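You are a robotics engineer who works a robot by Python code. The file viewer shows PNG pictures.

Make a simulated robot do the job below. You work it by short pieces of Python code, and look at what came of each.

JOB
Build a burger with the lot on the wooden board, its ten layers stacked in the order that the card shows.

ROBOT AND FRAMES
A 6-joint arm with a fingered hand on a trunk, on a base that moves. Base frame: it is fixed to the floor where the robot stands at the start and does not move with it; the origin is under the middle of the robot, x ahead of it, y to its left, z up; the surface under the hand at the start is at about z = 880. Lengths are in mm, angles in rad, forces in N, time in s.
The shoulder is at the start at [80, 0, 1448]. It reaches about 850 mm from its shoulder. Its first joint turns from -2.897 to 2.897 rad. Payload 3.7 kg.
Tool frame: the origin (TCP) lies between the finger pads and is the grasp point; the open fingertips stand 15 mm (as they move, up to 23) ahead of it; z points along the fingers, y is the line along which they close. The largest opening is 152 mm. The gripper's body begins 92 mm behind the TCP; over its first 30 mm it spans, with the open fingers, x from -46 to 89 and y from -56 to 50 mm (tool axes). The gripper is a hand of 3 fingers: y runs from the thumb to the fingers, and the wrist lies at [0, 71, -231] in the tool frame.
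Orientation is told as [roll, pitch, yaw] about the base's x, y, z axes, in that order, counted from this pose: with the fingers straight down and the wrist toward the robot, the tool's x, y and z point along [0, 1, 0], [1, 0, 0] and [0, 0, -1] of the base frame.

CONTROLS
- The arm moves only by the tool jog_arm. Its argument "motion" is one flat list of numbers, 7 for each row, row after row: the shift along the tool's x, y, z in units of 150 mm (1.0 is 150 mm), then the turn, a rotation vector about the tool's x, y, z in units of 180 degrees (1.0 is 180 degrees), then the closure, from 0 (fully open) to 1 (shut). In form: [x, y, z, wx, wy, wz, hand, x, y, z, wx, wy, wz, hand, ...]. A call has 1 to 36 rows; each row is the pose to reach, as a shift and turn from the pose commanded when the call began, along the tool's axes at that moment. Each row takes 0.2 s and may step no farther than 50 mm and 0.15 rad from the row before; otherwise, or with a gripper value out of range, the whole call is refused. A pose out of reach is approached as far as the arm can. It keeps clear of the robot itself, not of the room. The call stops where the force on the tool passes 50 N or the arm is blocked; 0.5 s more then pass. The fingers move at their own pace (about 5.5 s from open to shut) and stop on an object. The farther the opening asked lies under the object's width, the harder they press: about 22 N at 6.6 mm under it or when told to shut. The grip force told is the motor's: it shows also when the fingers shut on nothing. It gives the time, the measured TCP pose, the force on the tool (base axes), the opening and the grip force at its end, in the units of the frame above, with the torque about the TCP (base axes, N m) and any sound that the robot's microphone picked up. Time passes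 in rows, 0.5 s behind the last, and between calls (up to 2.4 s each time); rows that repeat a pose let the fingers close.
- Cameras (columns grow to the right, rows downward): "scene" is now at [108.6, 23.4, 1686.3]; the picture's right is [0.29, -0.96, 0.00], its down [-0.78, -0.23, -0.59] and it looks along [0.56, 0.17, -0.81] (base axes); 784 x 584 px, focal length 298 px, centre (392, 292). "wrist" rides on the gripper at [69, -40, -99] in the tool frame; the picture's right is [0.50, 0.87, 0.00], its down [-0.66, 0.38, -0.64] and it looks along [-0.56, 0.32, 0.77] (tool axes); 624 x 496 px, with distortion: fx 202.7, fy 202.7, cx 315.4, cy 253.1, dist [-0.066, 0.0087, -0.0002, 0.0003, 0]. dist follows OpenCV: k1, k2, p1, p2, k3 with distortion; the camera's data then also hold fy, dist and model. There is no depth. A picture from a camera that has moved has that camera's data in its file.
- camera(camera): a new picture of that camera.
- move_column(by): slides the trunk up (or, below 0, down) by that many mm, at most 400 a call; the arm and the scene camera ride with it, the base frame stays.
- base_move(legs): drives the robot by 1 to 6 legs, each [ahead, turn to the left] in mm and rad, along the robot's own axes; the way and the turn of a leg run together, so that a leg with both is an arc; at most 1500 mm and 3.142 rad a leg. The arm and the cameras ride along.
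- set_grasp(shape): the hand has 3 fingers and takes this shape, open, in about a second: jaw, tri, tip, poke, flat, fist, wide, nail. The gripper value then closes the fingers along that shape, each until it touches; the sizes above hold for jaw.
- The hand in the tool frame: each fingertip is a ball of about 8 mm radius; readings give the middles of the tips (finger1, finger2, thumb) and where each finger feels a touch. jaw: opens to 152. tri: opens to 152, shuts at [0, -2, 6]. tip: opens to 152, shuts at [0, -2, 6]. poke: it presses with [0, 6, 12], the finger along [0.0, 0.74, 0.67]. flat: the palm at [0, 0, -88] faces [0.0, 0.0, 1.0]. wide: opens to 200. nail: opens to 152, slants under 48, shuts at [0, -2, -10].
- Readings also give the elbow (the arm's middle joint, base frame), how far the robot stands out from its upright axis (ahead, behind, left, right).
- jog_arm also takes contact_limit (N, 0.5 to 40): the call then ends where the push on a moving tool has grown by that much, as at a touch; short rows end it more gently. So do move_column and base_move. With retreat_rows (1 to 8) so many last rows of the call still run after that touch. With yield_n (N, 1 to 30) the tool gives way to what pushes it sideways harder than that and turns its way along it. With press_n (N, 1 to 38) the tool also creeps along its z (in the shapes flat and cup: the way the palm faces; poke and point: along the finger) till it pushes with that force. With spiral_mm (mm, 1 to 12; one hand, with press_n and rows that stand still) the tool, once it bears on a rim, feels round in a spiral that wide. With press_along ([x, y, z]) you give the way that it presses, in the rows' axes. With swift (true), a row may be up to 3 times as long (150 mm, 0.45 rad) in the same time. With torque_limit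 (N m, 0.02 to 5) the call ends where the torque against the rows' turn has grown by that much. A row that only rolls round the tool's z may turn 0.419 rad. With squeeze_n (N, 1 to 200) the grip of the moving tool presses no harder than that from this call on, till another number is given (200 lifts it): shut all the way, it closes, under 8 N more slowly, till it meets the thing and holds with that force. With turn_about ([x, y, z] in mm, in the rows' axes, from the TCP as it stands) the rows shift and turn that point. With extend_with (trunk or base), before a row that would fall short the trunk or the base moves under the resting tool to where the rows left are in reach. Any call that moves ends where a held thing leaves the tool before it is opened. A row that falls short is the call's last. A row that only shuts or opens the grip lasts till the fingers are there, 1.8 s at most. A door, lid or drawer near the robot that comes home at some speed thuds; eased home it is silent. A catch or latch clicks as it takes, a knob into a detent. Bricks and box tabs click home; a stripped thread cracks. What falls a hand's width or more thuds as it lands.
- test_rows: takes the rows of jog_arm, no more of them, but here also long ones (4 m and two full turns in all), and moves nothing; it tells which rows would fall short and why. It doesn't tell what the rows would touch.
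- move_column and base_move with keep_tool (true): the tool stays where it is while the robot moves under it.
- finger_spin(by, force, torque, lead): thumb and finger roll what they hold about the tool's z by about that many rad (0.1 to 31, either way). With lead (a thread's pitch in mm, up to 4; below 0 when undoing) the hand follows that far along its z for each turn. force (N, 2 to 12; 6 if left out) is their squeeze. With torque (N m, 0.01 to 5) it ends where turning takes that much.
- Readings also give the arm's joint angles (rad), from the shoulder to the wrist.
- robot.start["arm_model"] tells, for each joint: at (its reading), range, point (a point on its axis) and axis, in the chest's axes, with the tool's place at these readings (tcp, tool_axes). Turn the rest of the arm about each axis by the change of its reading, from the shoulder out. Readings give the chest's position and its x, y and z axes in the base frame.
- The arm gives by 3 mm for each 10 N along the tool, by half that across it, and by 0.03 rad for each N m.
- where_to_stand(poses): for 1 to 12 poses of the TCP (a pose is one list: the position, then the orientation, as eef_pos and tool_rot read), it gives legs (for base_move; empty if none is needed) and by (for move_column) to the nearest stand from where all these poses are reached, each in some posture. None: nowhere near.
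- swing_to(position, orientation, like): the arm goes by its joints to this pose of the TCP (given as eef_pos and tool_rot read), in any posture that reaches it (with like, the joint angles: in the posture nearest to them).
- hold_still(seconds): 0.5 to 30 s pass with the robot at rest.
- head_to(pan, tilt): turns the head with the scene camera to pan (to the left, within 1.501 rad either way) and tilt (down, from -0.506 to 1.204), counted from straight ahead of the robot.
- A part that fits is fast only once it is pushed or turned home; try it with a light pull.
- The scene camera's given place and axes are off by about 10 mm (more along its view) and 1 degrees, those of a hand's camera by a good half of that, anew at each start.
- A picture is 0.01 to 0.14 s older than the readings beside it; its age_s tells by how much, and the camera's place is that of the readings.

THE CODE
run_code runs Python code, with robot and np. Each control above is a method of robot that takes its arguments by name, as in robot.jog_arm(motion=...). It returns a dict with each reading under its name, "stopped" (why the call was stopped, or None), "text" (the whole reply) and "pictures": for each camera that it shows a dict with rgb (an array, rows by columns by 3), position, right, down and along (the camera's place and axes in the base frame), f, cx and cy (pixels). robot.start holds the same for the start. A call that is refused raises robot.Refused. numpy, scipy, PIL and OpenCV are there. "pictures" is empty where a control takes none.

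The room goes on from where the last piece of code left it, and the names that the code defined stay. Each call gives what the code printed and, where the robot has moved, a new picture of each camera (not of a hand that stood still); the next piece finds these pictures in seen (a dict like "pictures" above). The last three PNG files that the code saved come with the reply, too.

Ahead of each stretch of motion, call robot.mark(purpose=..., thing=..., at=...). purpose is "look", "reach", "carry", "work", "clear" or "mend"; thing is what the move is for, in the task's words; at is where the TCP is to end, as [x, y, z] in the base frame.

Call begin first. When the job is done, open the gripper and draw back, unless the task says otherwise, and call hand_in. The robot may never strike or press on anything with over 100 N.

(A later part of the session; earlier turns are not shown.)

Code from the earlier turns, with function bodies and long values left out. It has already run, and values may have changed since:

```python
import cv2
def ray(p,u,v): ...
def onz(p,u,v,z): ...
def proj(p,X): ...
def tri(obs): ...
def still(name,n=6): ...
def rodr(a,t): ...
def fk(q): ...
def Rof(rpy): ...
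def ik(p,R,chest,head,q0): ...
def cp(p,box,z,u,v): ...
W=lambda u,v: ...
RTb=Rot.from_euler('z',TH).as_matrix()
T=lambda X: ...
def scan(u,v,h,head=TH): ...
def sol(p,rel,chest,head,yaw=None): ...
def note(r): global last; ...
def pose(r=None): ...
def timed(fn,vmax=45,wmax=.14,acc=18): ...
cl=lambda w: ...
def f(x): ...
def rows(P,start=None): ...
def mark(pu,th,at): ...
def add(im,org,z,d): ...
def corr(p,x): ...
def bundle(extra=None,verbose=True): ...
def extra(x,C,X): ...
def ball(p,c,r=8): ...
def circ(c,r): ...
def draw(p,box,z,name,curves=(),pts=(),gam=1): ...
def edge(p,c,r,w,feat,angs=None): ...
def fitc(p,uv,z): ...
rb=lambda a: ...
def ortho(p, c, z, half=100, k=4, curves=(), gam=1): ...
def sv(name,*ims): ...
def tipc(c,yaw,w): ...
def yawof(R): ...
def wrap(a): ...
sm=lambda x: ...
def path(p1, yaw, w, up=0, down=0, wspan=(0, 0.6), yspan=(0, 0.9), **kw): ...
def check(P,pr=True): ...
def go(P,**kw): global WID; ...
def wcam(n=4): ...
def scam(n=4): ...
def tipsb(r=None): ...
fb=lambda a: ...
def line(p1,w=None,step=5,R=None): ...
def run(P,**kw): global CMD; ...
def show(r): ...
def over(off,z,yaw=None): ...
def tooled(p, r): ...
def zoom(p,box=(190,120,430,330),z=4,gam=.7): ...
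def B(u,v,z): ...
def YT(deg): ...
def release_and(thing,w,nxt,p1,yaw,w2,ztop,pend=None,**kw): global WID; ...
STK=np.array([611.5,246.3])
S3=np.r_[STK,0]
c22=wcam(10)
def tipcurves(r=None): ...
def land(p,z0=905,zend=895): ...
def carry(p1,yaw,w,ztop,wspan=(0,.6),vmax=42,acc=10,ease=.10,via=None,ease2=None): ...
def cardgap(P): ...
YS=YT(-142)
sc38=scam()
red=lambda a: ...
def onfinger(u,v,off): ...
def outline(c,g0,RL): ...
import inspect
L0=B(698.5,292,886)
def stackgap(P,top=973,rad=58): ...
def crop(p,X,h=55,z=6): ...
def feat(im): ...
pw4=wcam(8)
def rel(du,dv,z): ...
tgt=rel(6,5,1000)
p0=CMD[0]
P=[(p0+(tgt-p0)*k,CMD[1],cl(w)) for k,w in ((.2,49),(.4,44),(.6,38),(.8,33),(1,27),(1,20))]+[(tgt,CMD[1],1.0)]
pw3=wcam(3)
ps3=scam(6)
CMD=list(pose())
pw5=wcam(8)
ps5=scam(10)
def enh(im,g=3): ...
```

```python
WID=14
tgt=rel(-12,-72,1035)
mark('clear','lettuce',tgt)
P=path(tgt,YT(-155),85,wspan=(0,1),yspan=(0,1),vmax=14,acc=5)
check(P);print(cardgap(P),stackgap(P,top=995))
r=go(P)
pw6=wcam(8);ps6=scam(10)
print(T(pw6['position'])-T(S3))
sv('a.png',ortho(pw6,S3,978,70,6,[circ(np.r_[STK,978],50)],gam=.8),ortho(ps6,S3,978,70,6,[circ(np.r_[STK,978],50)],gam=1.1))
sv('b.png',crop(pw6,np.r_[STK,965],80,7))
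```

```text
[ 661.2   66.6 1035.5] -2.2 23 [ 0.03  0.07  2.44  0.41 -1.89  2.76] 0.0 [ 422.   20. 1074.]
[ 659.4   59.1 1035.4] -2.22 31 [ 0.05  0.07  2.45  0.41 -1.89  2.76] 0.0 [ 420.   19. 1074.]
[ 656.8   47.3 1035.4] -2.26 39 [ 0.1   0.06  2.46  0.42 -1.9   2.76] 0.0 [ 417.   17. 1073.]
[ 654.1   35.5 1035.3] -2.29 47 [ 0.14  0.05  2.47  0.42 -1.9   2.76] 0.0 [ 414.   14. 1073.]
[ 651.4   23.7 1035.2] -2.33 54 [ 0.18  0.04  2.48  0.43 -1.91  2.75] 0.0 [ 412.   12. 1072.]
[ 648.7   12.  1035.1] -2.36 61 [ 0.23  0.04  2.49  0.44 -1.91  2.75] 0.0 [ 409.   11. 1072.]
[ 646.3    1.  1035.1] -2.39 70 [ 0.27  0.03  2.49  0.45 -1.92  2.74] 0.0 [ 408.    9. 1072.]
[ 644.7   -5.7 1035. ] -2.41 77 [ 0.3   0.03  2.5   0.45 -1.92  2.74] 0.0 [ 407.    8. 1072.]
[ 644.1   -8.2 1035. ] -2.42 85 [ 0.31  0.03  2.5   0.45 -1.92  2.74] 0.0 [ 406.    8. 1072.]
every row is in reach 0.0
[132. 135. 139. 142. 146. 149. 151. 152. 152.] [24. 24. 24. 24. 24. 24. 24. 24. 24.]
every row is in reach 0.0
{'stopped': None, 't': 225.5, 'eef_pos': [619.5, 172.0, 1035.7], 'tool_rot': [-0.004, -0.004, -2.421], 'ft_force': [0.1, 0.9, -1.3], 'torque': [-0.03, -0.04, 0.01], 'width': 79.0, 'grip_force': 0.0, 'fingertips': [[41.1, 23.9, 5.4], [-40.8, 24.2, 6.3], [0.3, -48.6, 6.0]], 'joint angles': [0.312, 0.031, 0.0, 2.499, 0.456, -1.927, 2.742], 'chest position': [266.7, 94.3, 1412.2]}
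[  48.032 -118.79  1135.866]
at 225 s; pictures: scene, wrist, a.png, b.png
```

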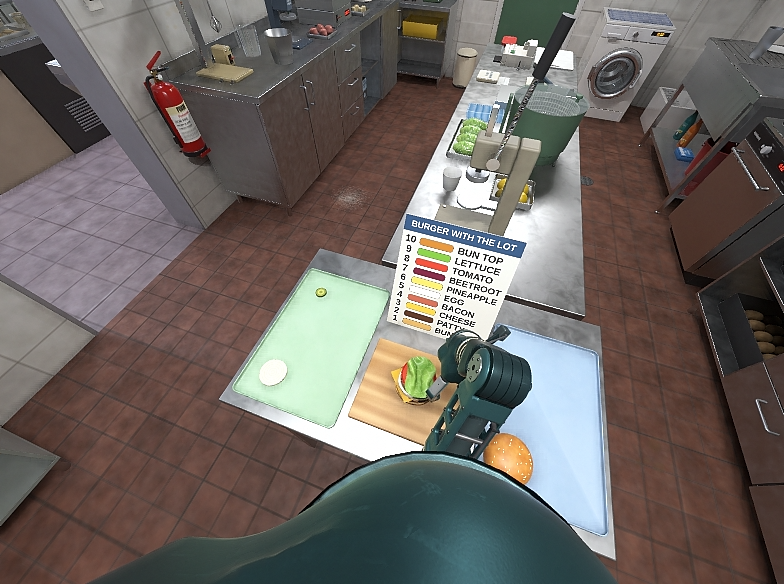

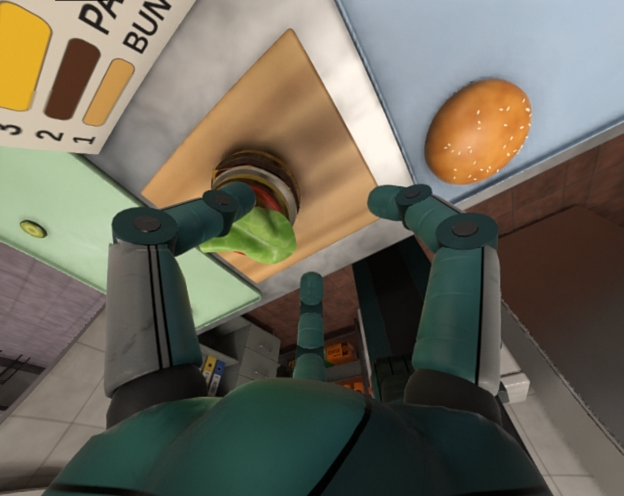

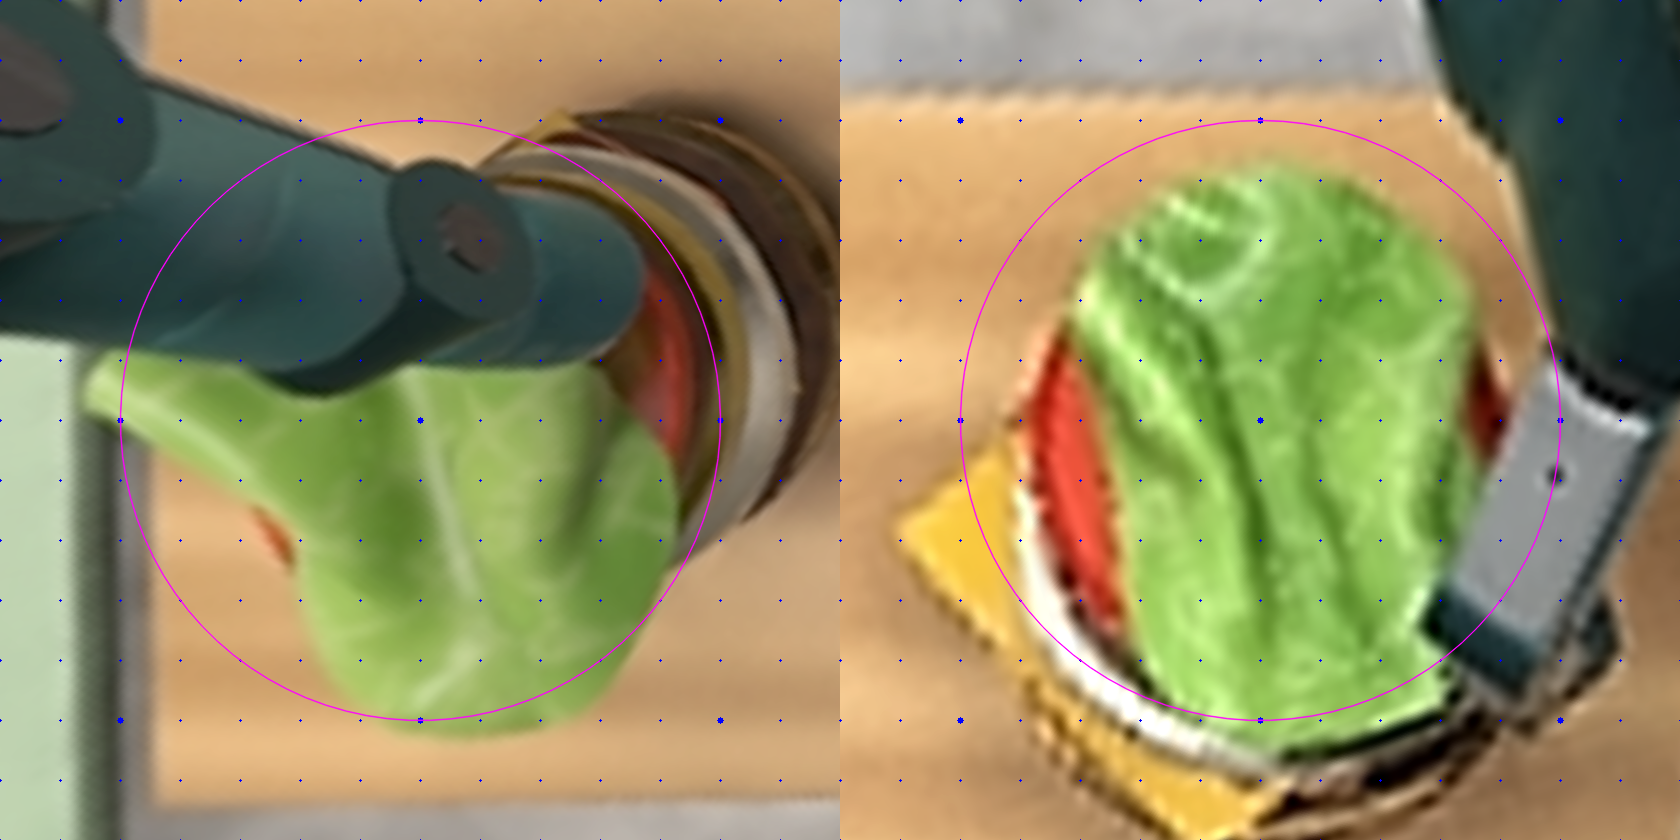

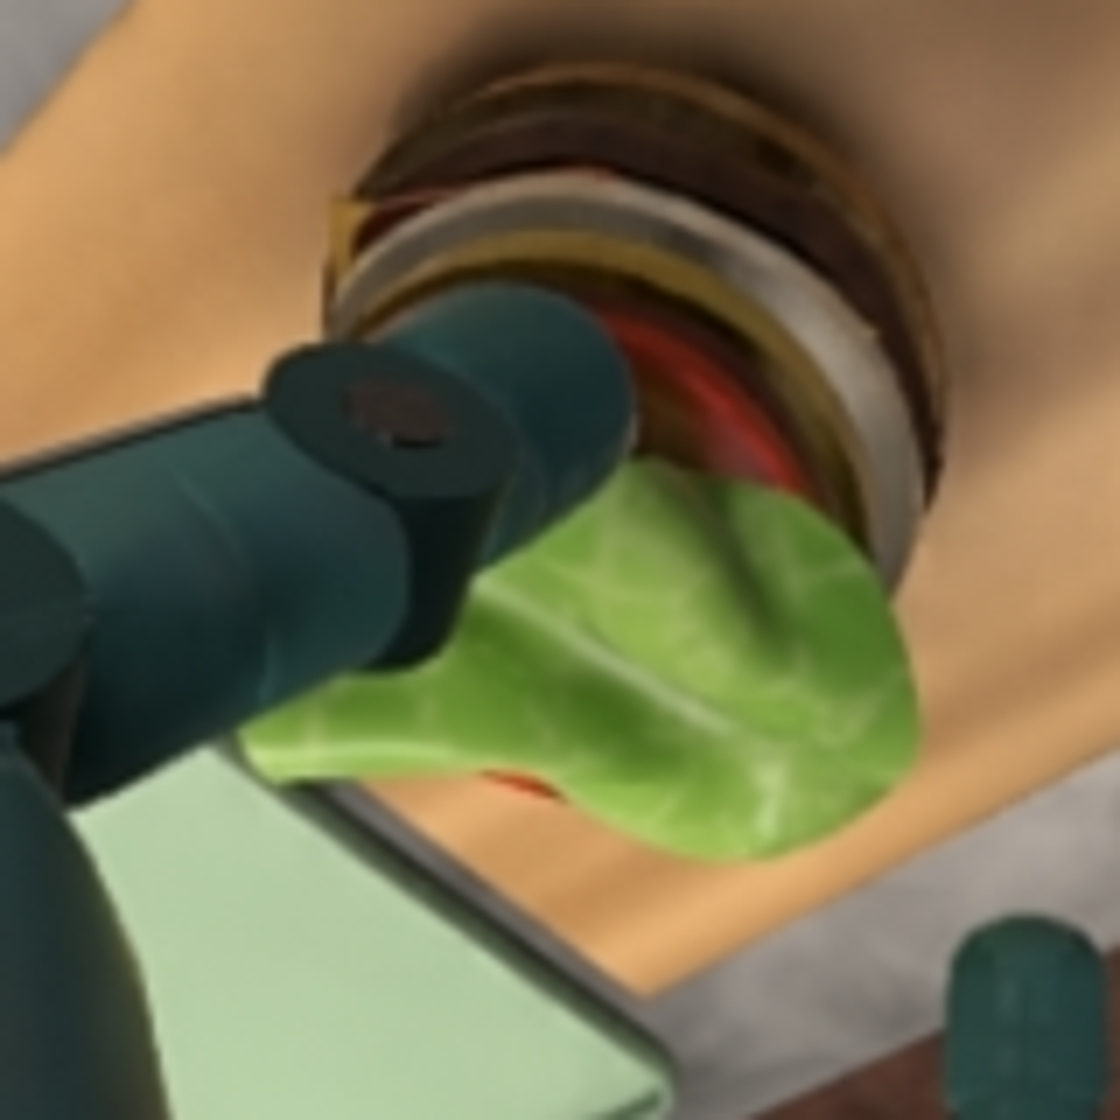

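```python
tgt=rel(8,25,995)
mark('mend','lettuce',tgt)
P=path(tgt,YT(-140),36,up=0,down=42,wspan=(0,.5),yspan=(0,.62),vmax=14,acc=5)
check(P);print(cardgap(P),stackgap(P,top=1002,rad=40))
```

```text
[ 644.9   -4.4 1035. ] -2.41 78 [ 0.29  0.03  2.49  0.45 -1.92  2.74] 0.0 [ 406.    8. 1072.]
[ 646.7    4.2 1035. ] -2.39 71 [ 0.26  0.03  2.49  0.44 -1.91  2.75] 0.0 [ 407.    9. 1072.]
[ 649.5   17.6 1034.8] -2.35 64 [ 0.21  0.04  2.49  0.43 -1.91  2.75] 0.0 [ 409.   12. 1073.]
[ 652.2   31.  1034.5] -2.31 58 [ 0.16  0.04  2.48  0.42 -1.9   2.76] 0.0 [ 412.   14. 1073.]
[ 655.    44.4 1034. ] -2.28 53 [ 0.11  0.05  2.47  0.41 -1.89  2.77] 0.0 [ 414.   16. 1073.]
[ 657.8   57.8 1033.2] -2.24 47 [ 0.06  0.06  2.45  0.41 -1.88  2.77] 0.0 [ 417.   19. 1074.]
[ 660.5   71.2 1032. ] -2.2 41 [ 0.01  0.07  2.43  0.4  -1.87  2.77] 0.0 [ 419.   21. 1074.]
[ 663.2   84.3 1029.5] -2.17 36 [-0.03  0.07  2.41  0.39 -1.86  2.77] 0.0 [ 421.   24. 1074.]
[ 664.1   88.8 1018.5] -2.16 36 [-0.05  0.05  2.38  0.38 -1.81  2.75] 0.0 [ 414.   24. 1073.]
[ 664.1   88.8 1005.8] -2.16 36 [-0.05  0.02  2.36  0.38 -1.76  2.73] 0.0 [ 404.   23. 1072.]
[664.1  88.8 997.9] -2.16 36 [-0.05  0.    2.34  0.38 -1.73  2.72] 0.0 [ 399.   23. 1071.]
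[664.1  88.8 995. ] -2.16 36 [-0.05 -0.    2.33  0.38 -1.71  2.71] 0.0 [ 397.   22. 1071.]
every row is in reach 0.0
[152. 150. 148. 144. 140. 135. 131. 126. 120. 115. 112. 111.] [22. 19. 17. 17. 16. 15. 14. 12.  0. -9. -9. -9.]
at 225 s; pictures: scene, wrist
```

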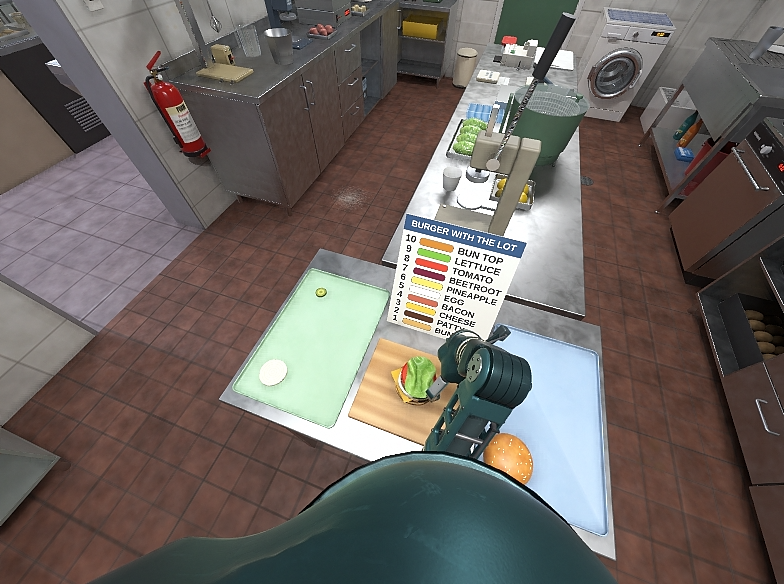

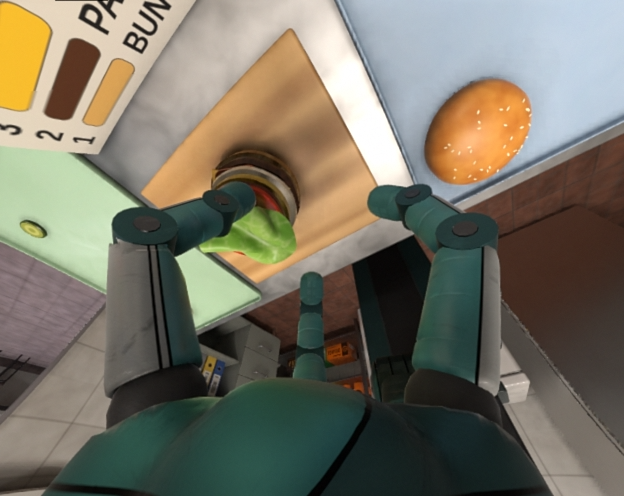

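```python
r=go(P)
pw7=wcam(4);ps7=scam(6)
sv('a.png',zoom(pw7,(190,130,440,350),5,.7))
sv('b.png',crop(ps7,np.r_[STK,990],40,12))
```

```text
every row is in reach 0.0
{'stopped': None, 't': 228.1, 'eef_pos': [610.4, 272.9, 996.5], 'tool_rot': [-0.005, -0.003, -2.159], 'ft_force': [0.5, 0.7, -0.1], 'torque': [-0.02, -0.01, 0.03], 'width': 33.7, 'grip_force': 0.1, 'fingertips': [[23.0, 13.5, 6.0], [-21.2, 12.9, 5.9], [0.1, -26.1, 7.0]], 'joint angles': [-0.049, 0.002, 0.0, 2.335, 0.374, -1.721, 2.723], 'chest position': [266.8, 94.4, 1412.2]}
at 228 s; pictures: scene, wrist, a.png, b.png
```

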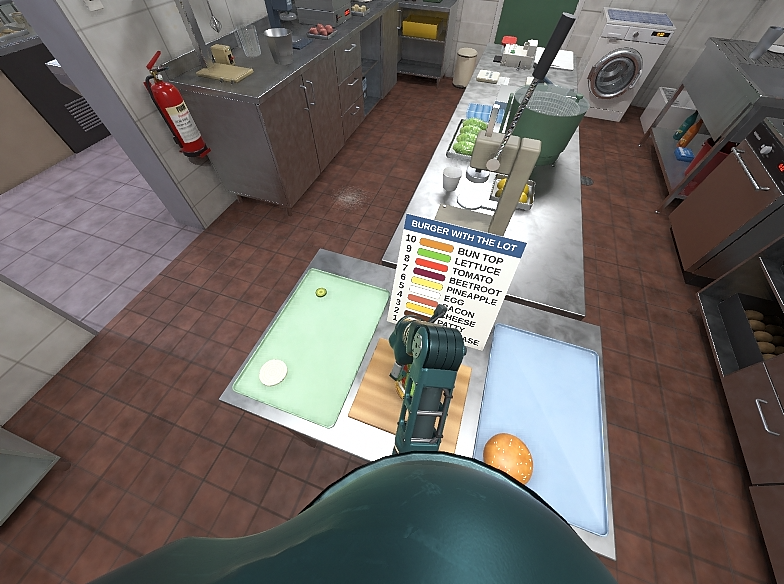

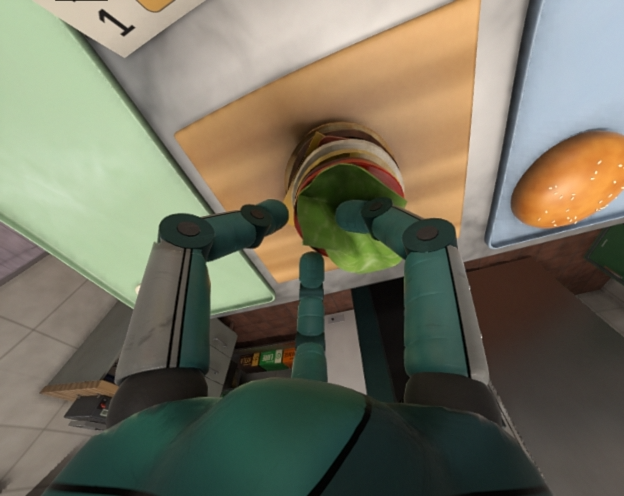

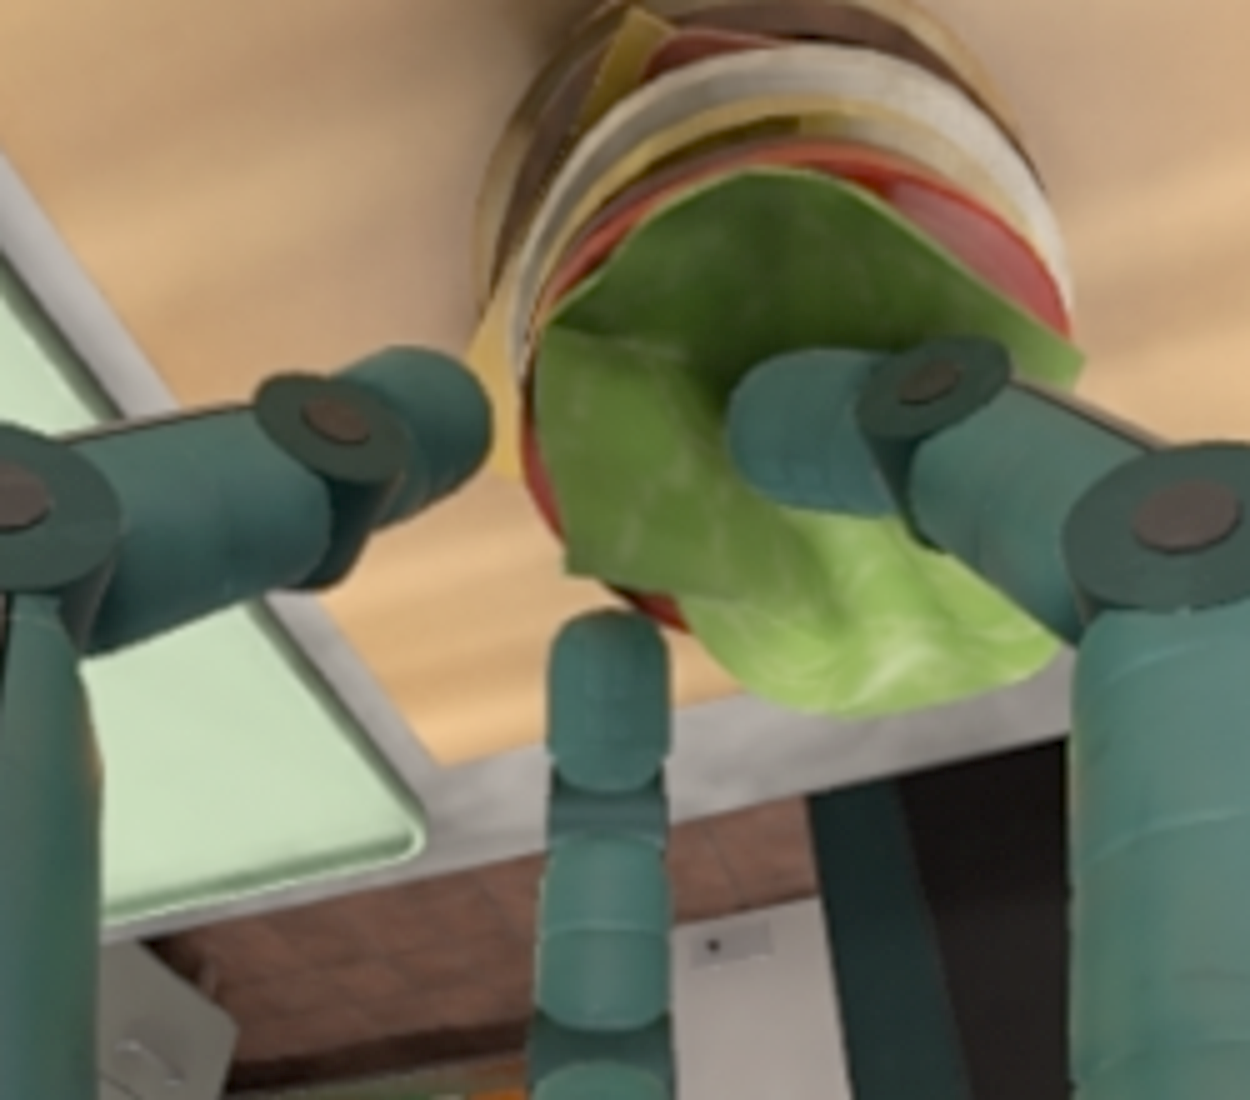

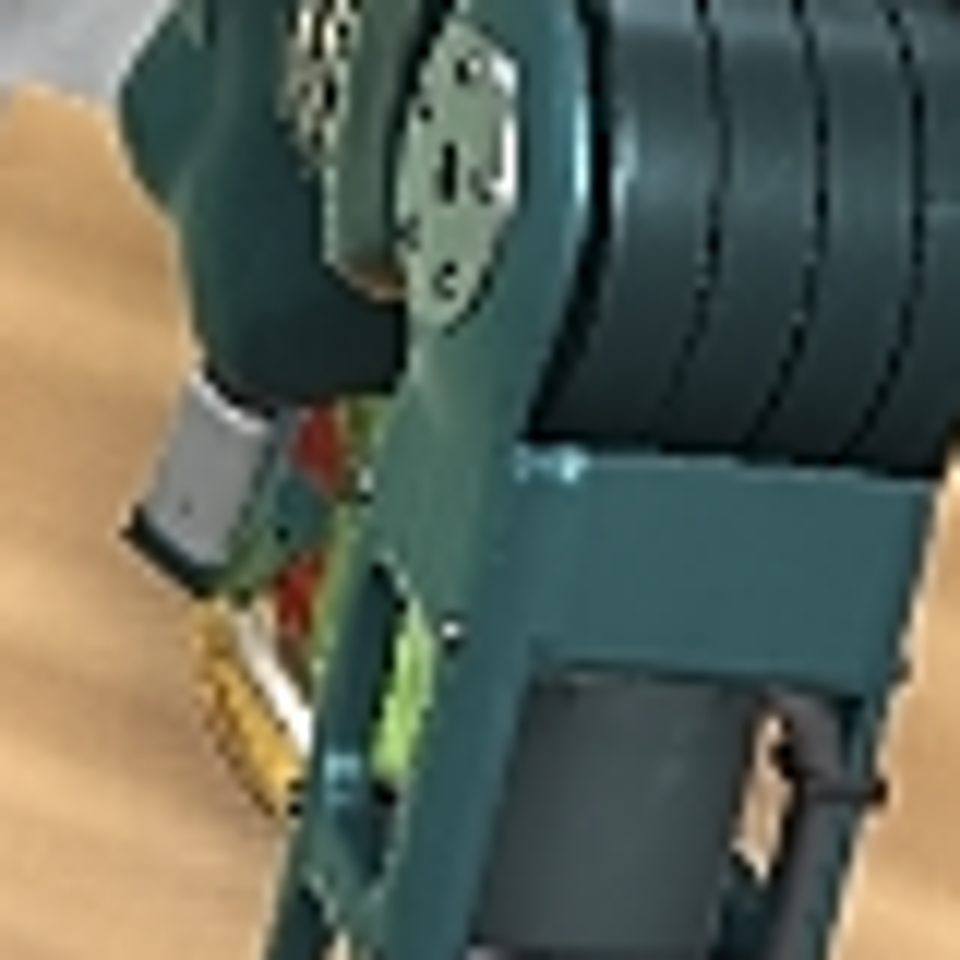

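```python
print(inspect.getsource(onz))
def R_(X): return (T(X)-T(S3)).round(1)
for px in ((565,572),(680,597),(545,328),(760,170),(1085,358)):
    uv=np.array([[190+px[0]/5-.5,130+px[1]/5-.5]])
    print(px,[R_(np.ravel(onz(pw7,uv,z))) for z in (980,990,1000)])
print([R_(t) for t in tipsb()])
sv('a.png',ortho(pw7,S3,995,70,6,gam=.7),ortho(ps7,S3,995,70,6,gam=.7))
```

```text
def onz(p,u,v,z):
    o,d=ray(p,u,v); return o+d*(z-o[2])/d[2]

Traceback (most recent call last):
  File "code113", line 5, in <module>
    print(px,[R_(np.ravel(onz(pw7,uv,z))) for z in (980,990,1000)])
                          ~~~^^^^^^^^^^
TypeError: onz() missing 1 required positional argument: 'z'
at 228 s; pictures: none, as the robot has not moved
```

```python
for px in ((565,572),(680,597),(545,328),(760,170),(1085,358)):
    print(px,[R_(onz(pw7,190+px[0]/5-.5,130+px[1]/5-.5,z)) for z in (980,990,1000)])
print([R_(t) for t in tipsb()])
sv('a.png',ortho(pw7,S3,995,70,6,gam=.7),ortho(ps7,S3,995,70,6,gam=.7))
```

```text
(565, 572) [array([ -5.3,  35.6, 980. ]), array([  1.8,  32.2, 990. ]), array([   9. ,   28.7, 1000. ])]
(680, 597) [array([-15.4,  21.1, 980. ]), array([ -7.3,  18.9, 990. ]), array([   0.7,   16.7, 1000. ])]
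(545, 328) [array([ 31. ,  23.9, 980. ]), array([ 35. ,  21.4, 990. ]), array([  39.1,   19. , 1000. ])]
(760, 170) [array([ 40.6,  -5.9, 980. ]), array([ 43.8,  -5.7, 990. ]), array([  47.1,   -5.6, 1000. ])]
(1085, 358) [array([  5.4, -39. , 980. ]), array([ 11.6, -36. , 990. ]), array([  17.9,  -33. , 1000. ])]
[array([ 10.8,  -0.5, 990.4]), array([-17.1,  33.8, 990.7]), array([ 26.5,  42.5, 989.4])]
at 228 s; pictures: a.png
```

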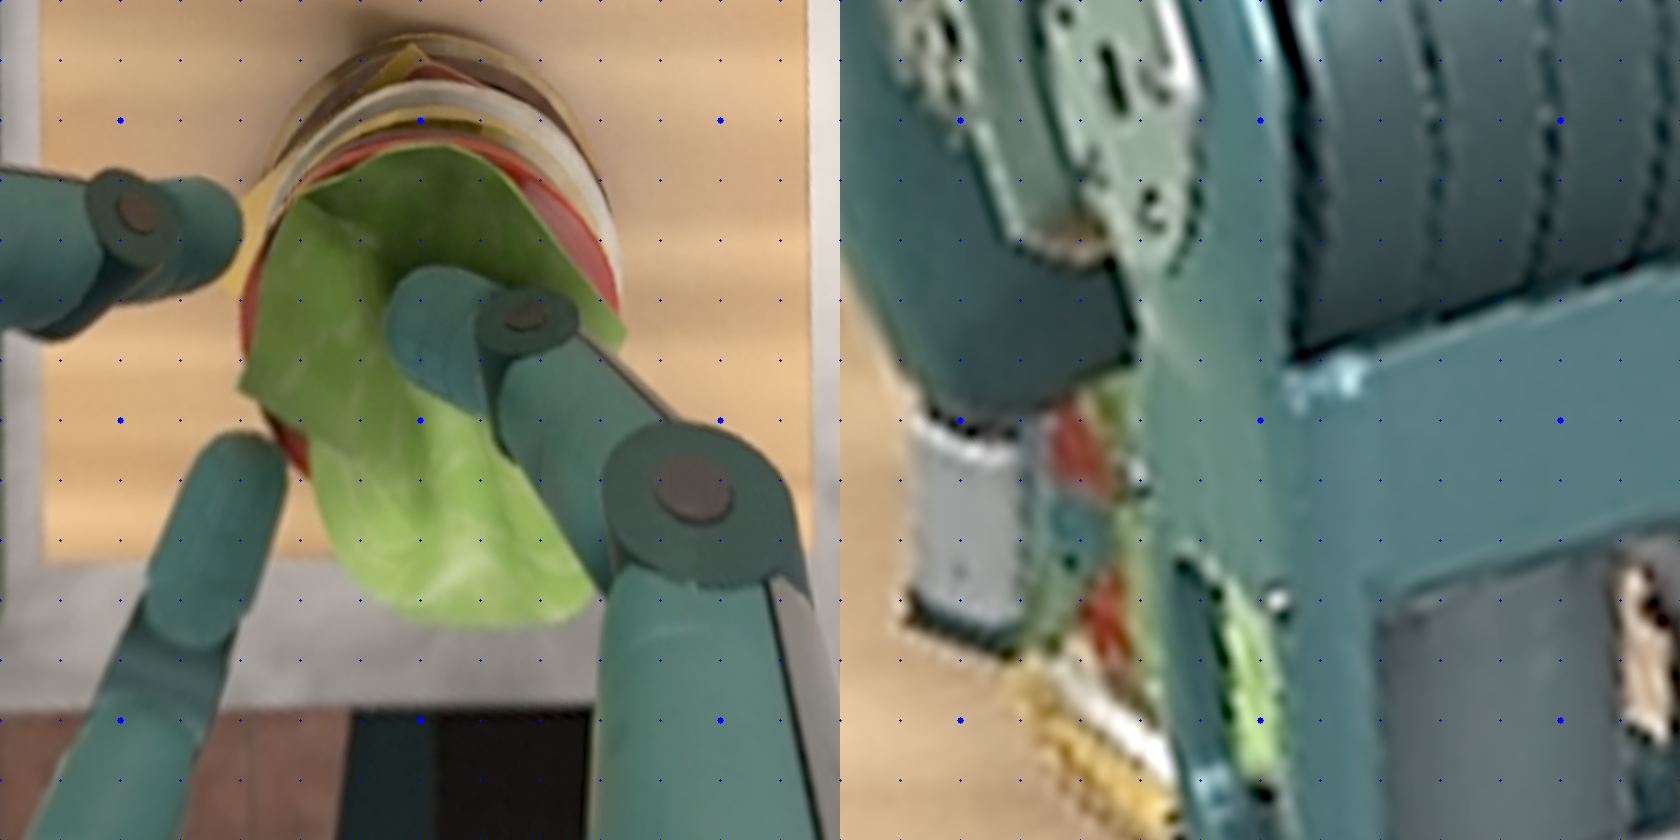

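```python
tgt=rel(8,24,993.5)
r=go([(tgt,CMD[1],cl(w)) for w in (28,20,12)]+[(tgt,CMD[1],1.0)]*8,squeeze_n=7)
pw8=wcam(1)
sv('a.png',zoom(pw8,(190,130,440,350),5,.7))
```

```text
every row is in reach 0.0
{'stopped': None, 't': 231.4, 'eef_pos': [611.1, 271.7, 994.8], 'tool_rot': [-0.005, -0.001, -2.159], 'ft_force': [0.9, 0.1, 0.1], 'mean force': [0.02, -0.03, 0.06], 'torque': [-0.02, 0.01, 0.02], 'width': 9.6, 'grip_force': 7.3, 'fingertips': [[10.0, 5.3, 3.7], [-7.8, 3.9, 4.5], [0.1, -8.0, 3.8]], 'joint angles': [-0.044, -0.005, 0.0, 2.334, 0.377, -1.714, 2.717], 'chest position': [266.7, 94.4, 1412.2]}
at 231 s; pictures: scene, wrist, a.png
```

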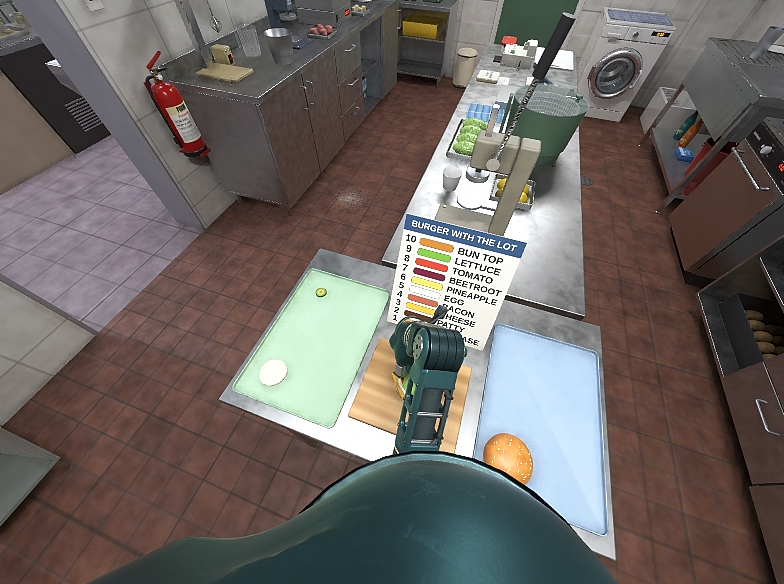

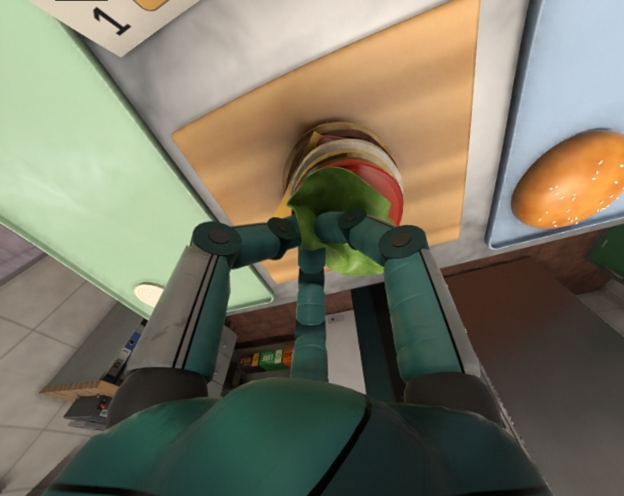

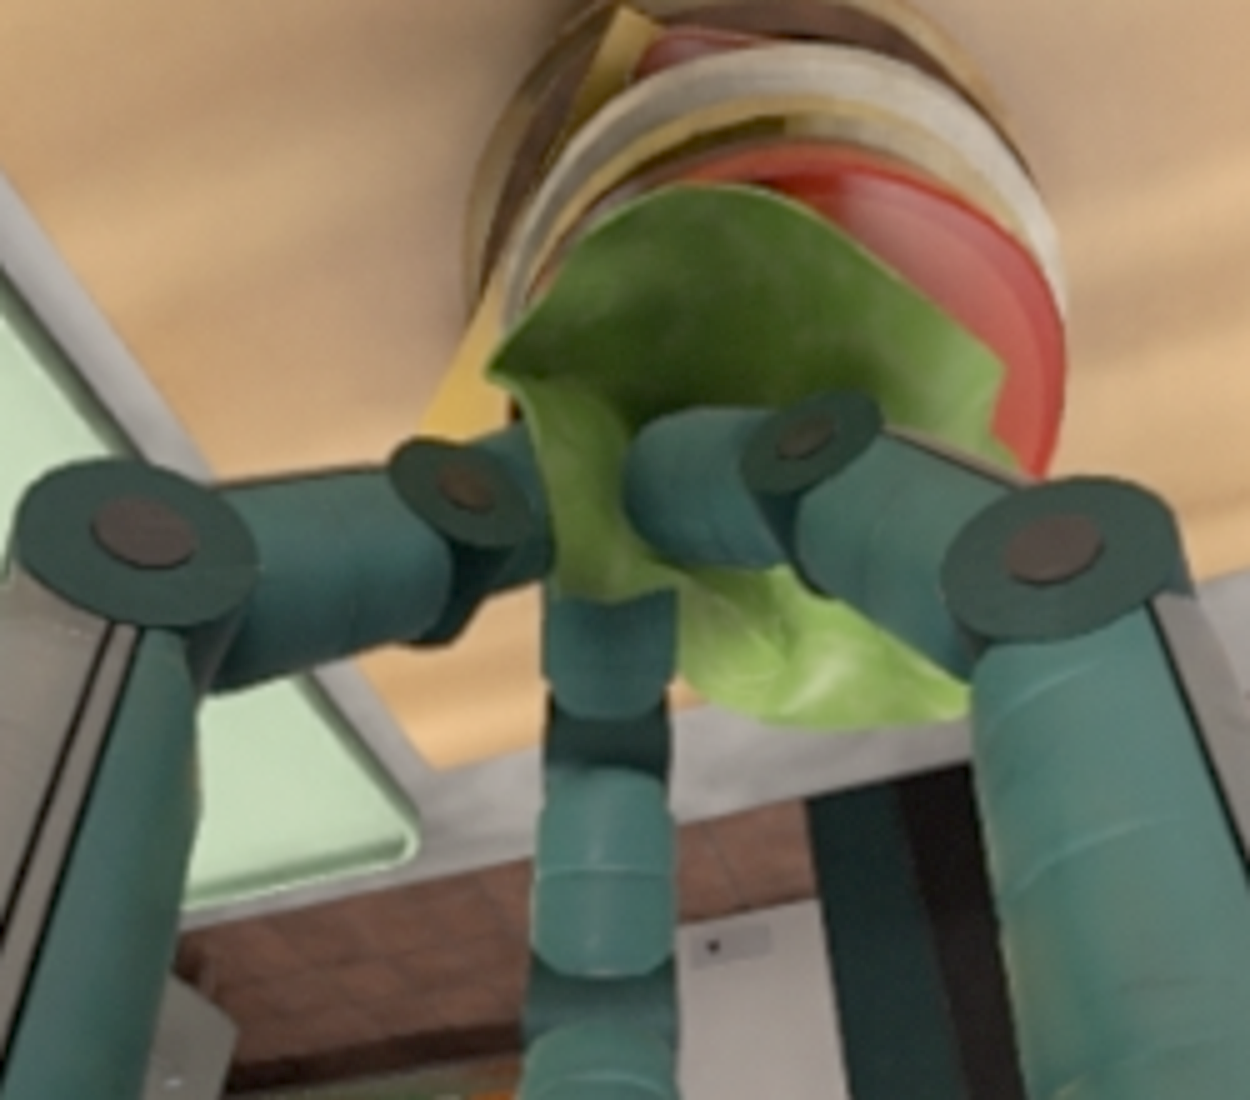

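```python
tgt=rel(10,20,1030)
mark('mend','lettuce',tgt)
r=go(line(tgt,step=7))
pw8=wcam(3);ps8=scam(6)
sv('a.png',zoom(pw8,(190,130,440,350),5,.7))
sv('b.png',crop(ps8,np.r_[STK,990],40,12))
```

```text
every row is in reach 0.0
{'stopped': None, 't': 233.1, 'eef_pos': [613.5, 268.9, 1030.2], 'tool_rot': [-0.005, -0.001, -2.159], 'ft_force': [-0.1, 0.0, -0.6], 'torque': [0.01, -0.01, 0.01], 'width': 8.9, 'grip_force': 6.9, 'fingertips': [[9.3, 4.4, 5.1], [-7.8, 3.9, 4.5], [0.1, -8.0, 3.8]], 'joint angles': [-0.028, 0.079, 0.0, 2.409, 0.4, -1.864, 2.768], 'chest position': [266.7, 94.4, 1412.2]}
at 233 s; pictures: scene, wrist, a.png, b.png
```

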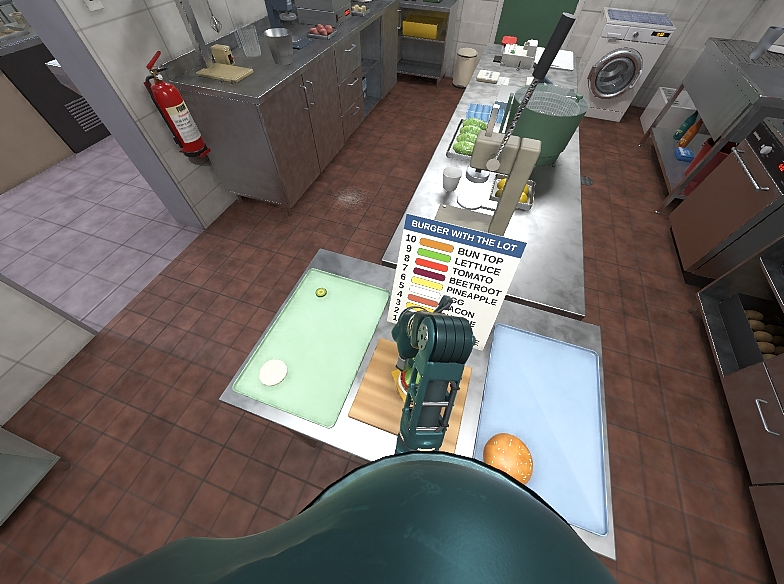

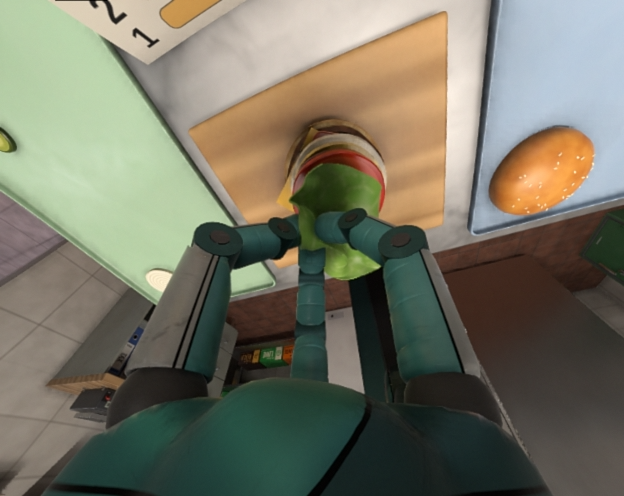

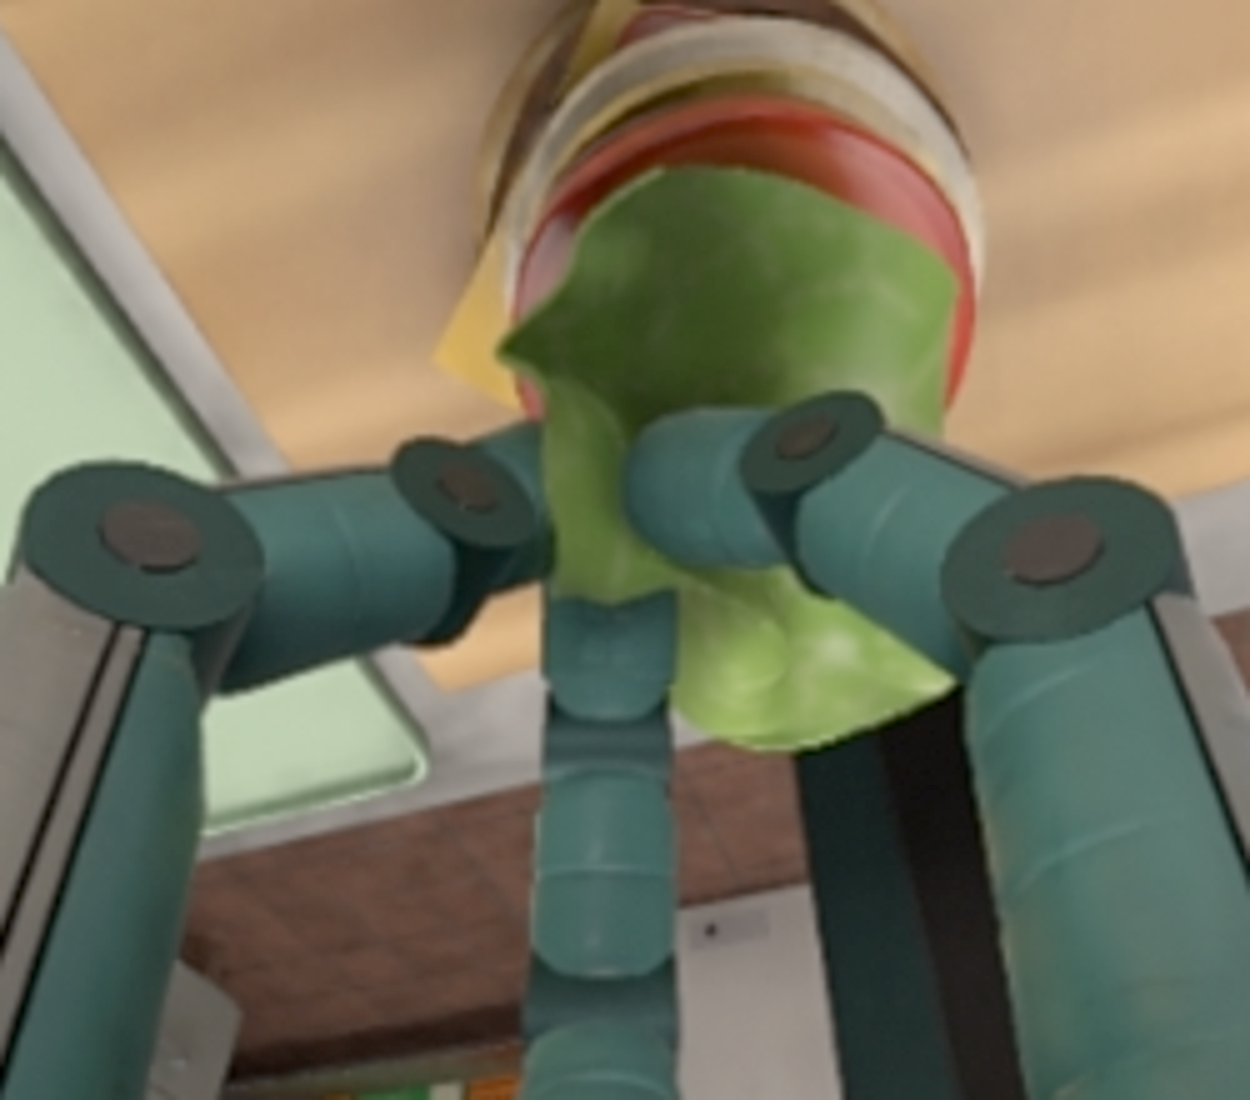

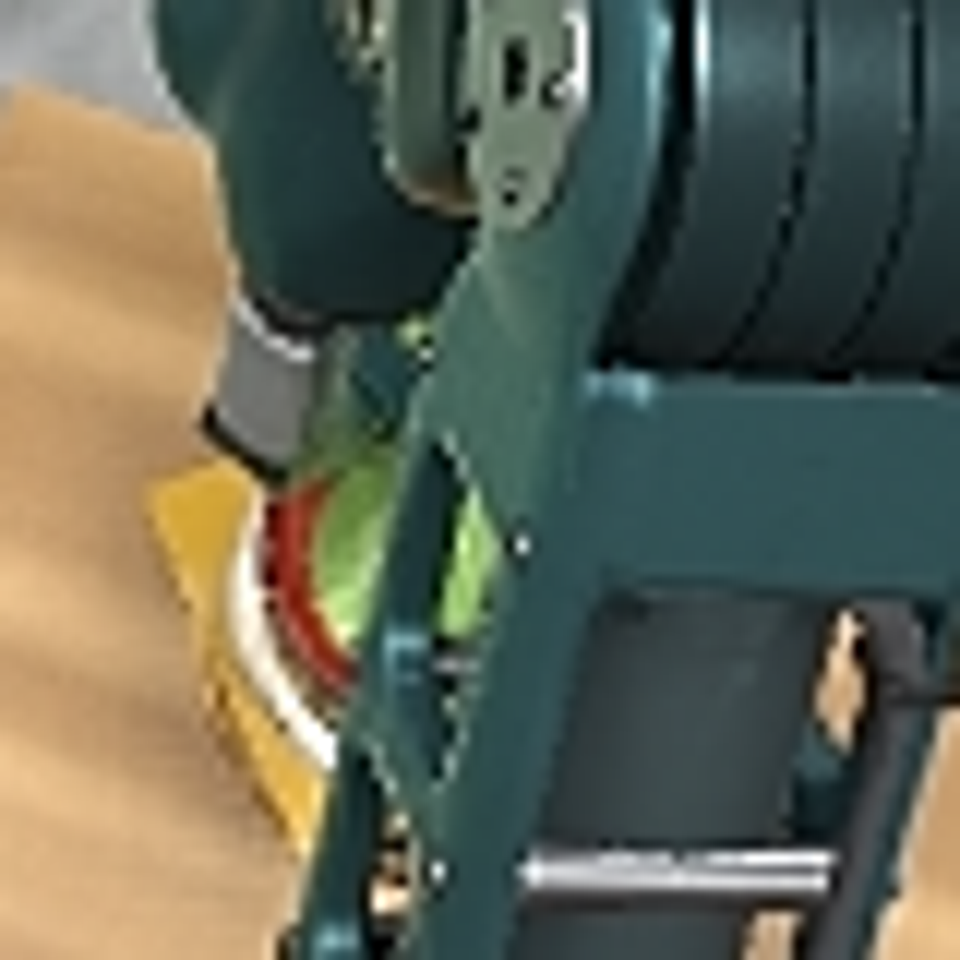

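```python
pw8=wcam(8);ps8=scam(10)
sv('a.png',enh(ortho(pw8,S3,1000,70,6,[circ(np.r_[STK,1000],50)],gam=.7),1.8),ortho(ps8,S3,1000,70,6,[circ(np.r_[STK,1000],50)],gam=.7))
sv('b.png',enh(zoom(pw8,(275,150,405,290),8,.6),2))
print([R_(t) for t in tipsb()],R_(pw8['position']),R_(ps8['position']))
```

```text
[array([  10.9,   11.2, 1025.1]), array([   0.3,   24.6, 1025.7]), array([  14.5,   26.2, 1026.4])] [  78.    -7.5 1129.8] [-255.3  -17.7 1639.8]
at 233 s; pictures: a.png, b.png
```

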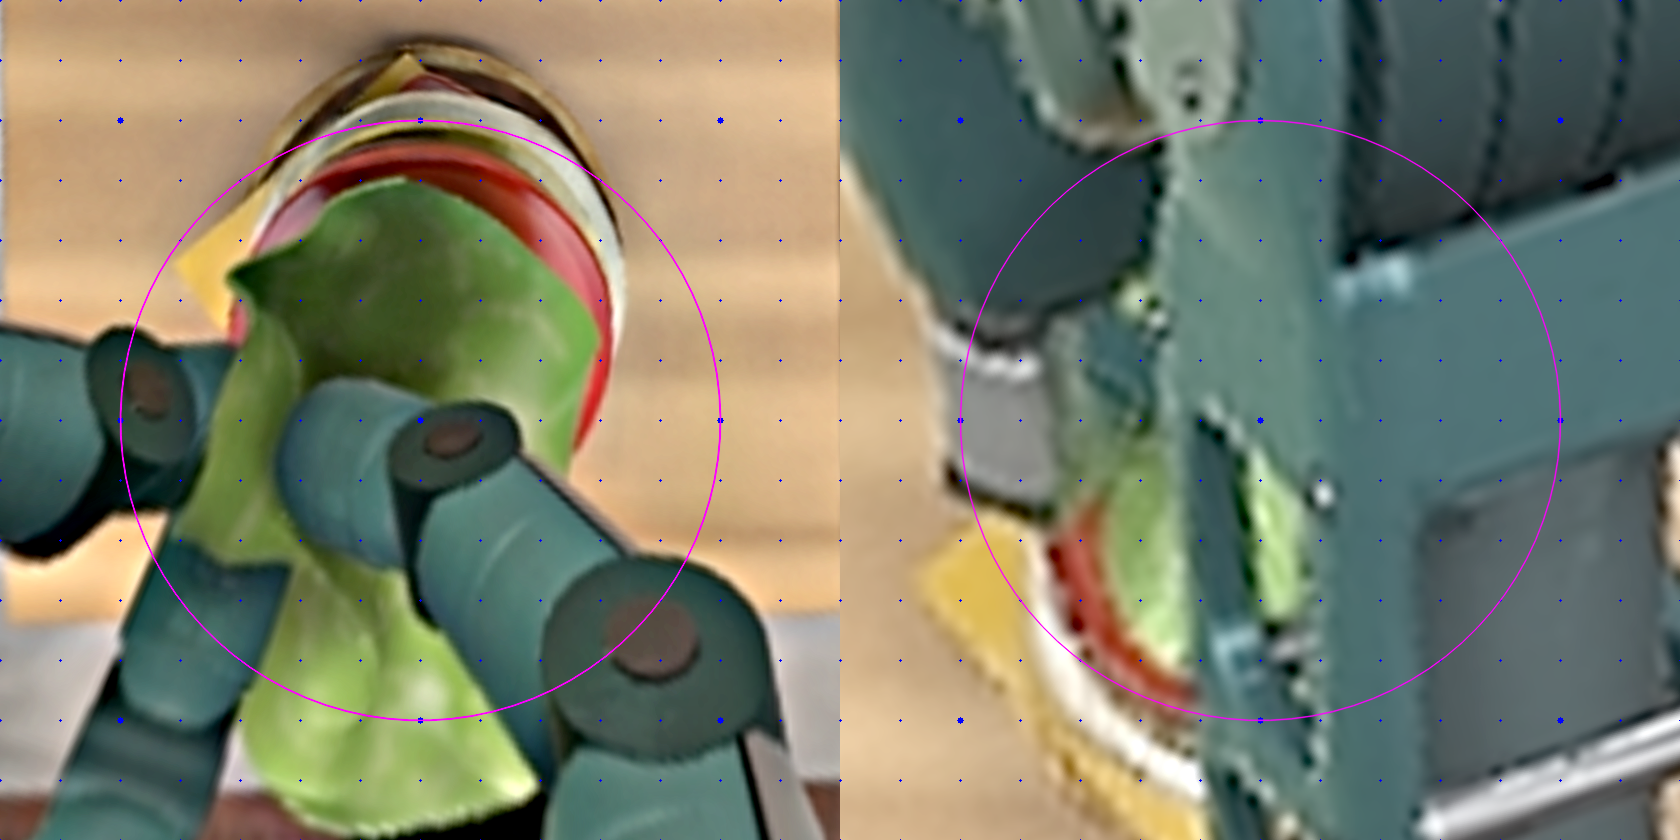

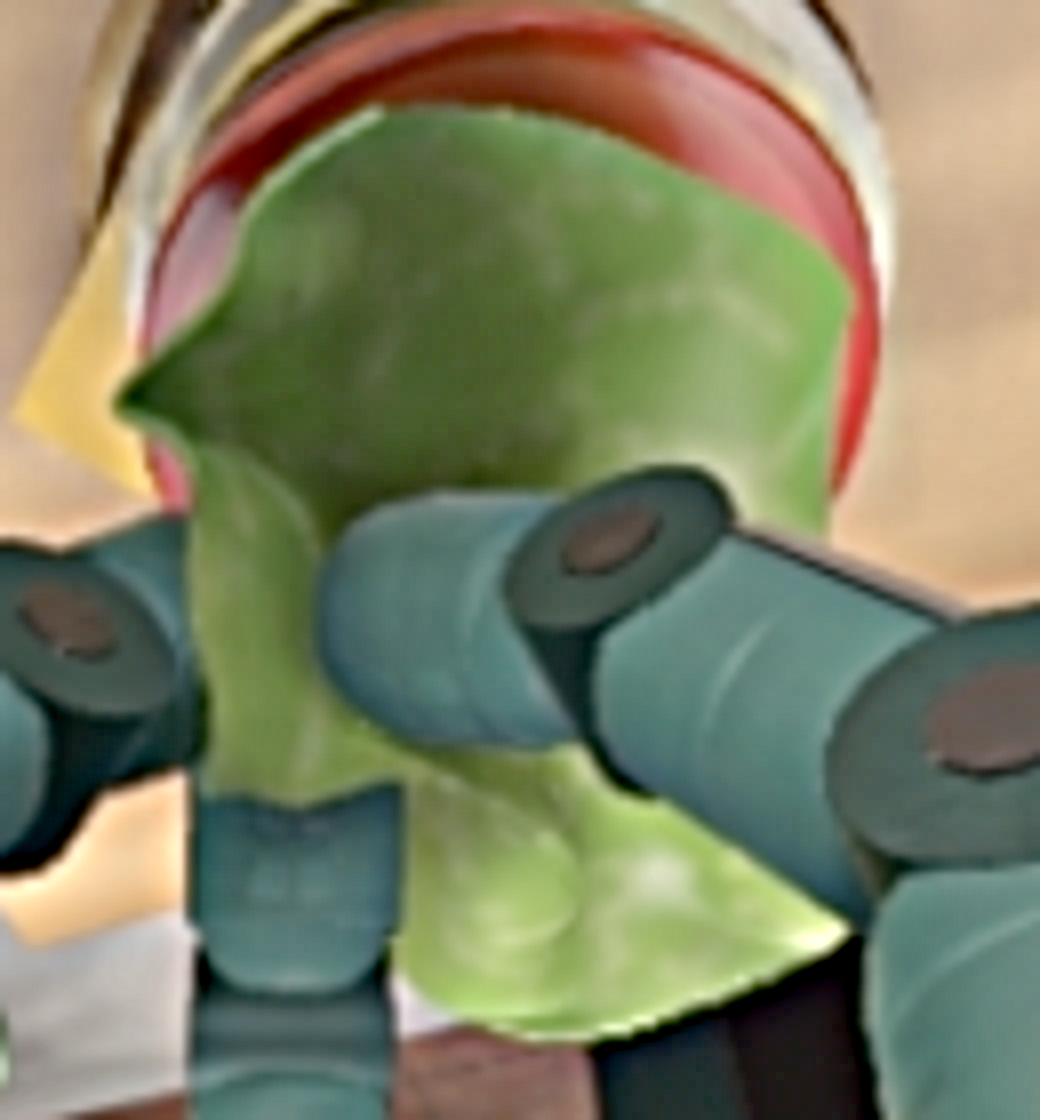

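```python
mark('mend','lettuce',CMD[0]+[0,0,35])
r=note(robot.move_column(by=35))
CMD=list(pose()) if r['stopped'] else [CMD[0]+[0,0,35],CMD[1]]
pw9=wcam(6);ps9=scam(10)
sv('a.png',enh(ortho(pw9,S3,1030,70,6,[circ(np.r_[STK,1030],50)],gam=.7),1.8),ortho(ps9,S3,1030,70,6,[circ(np.r_[STK,1030],50)],gam=.7))
sv('b.png',enh(zoom(pw9,(275,140,405,290),8,.6),2))
print([R_(t) for t in tipsb()],R_(pw9['position']),R_(ps9['position']))
```

```text
{'stopped': None, 't': 234.2, 'eef_pos': [614.0, 269.2, 1065.0], 'tool_rot': [-0.005, -0.003, -2.159], 'ft_force': [-0.7, -0.7, -0.3], 'torque': [0.02, 0.05, 0.01], 'width': 8.9, 'grip_force': 6.9, 'fingertips': [[9.3, 4.4, 5.1], [-7.8, 3.9, 4.5], [0.1, -8.0, 3.8]], 'joint angles': [-0.028, 0.08, 0.0, 2.409, 0.4, -1.868, 2.77], 'chest position': [267.2, 94.6, 1447.4]}
[array([  11.4,   11.3, 1059.9]), array([   0.8,   24.8, 1060.6]), array([  15. ,   26.3, 1061.2])] [  78.9   -8.6 1165.2] [-255.   -17.8 1674.4]
at 234 s; pictures: scene, wrist, a.png, b.png
```

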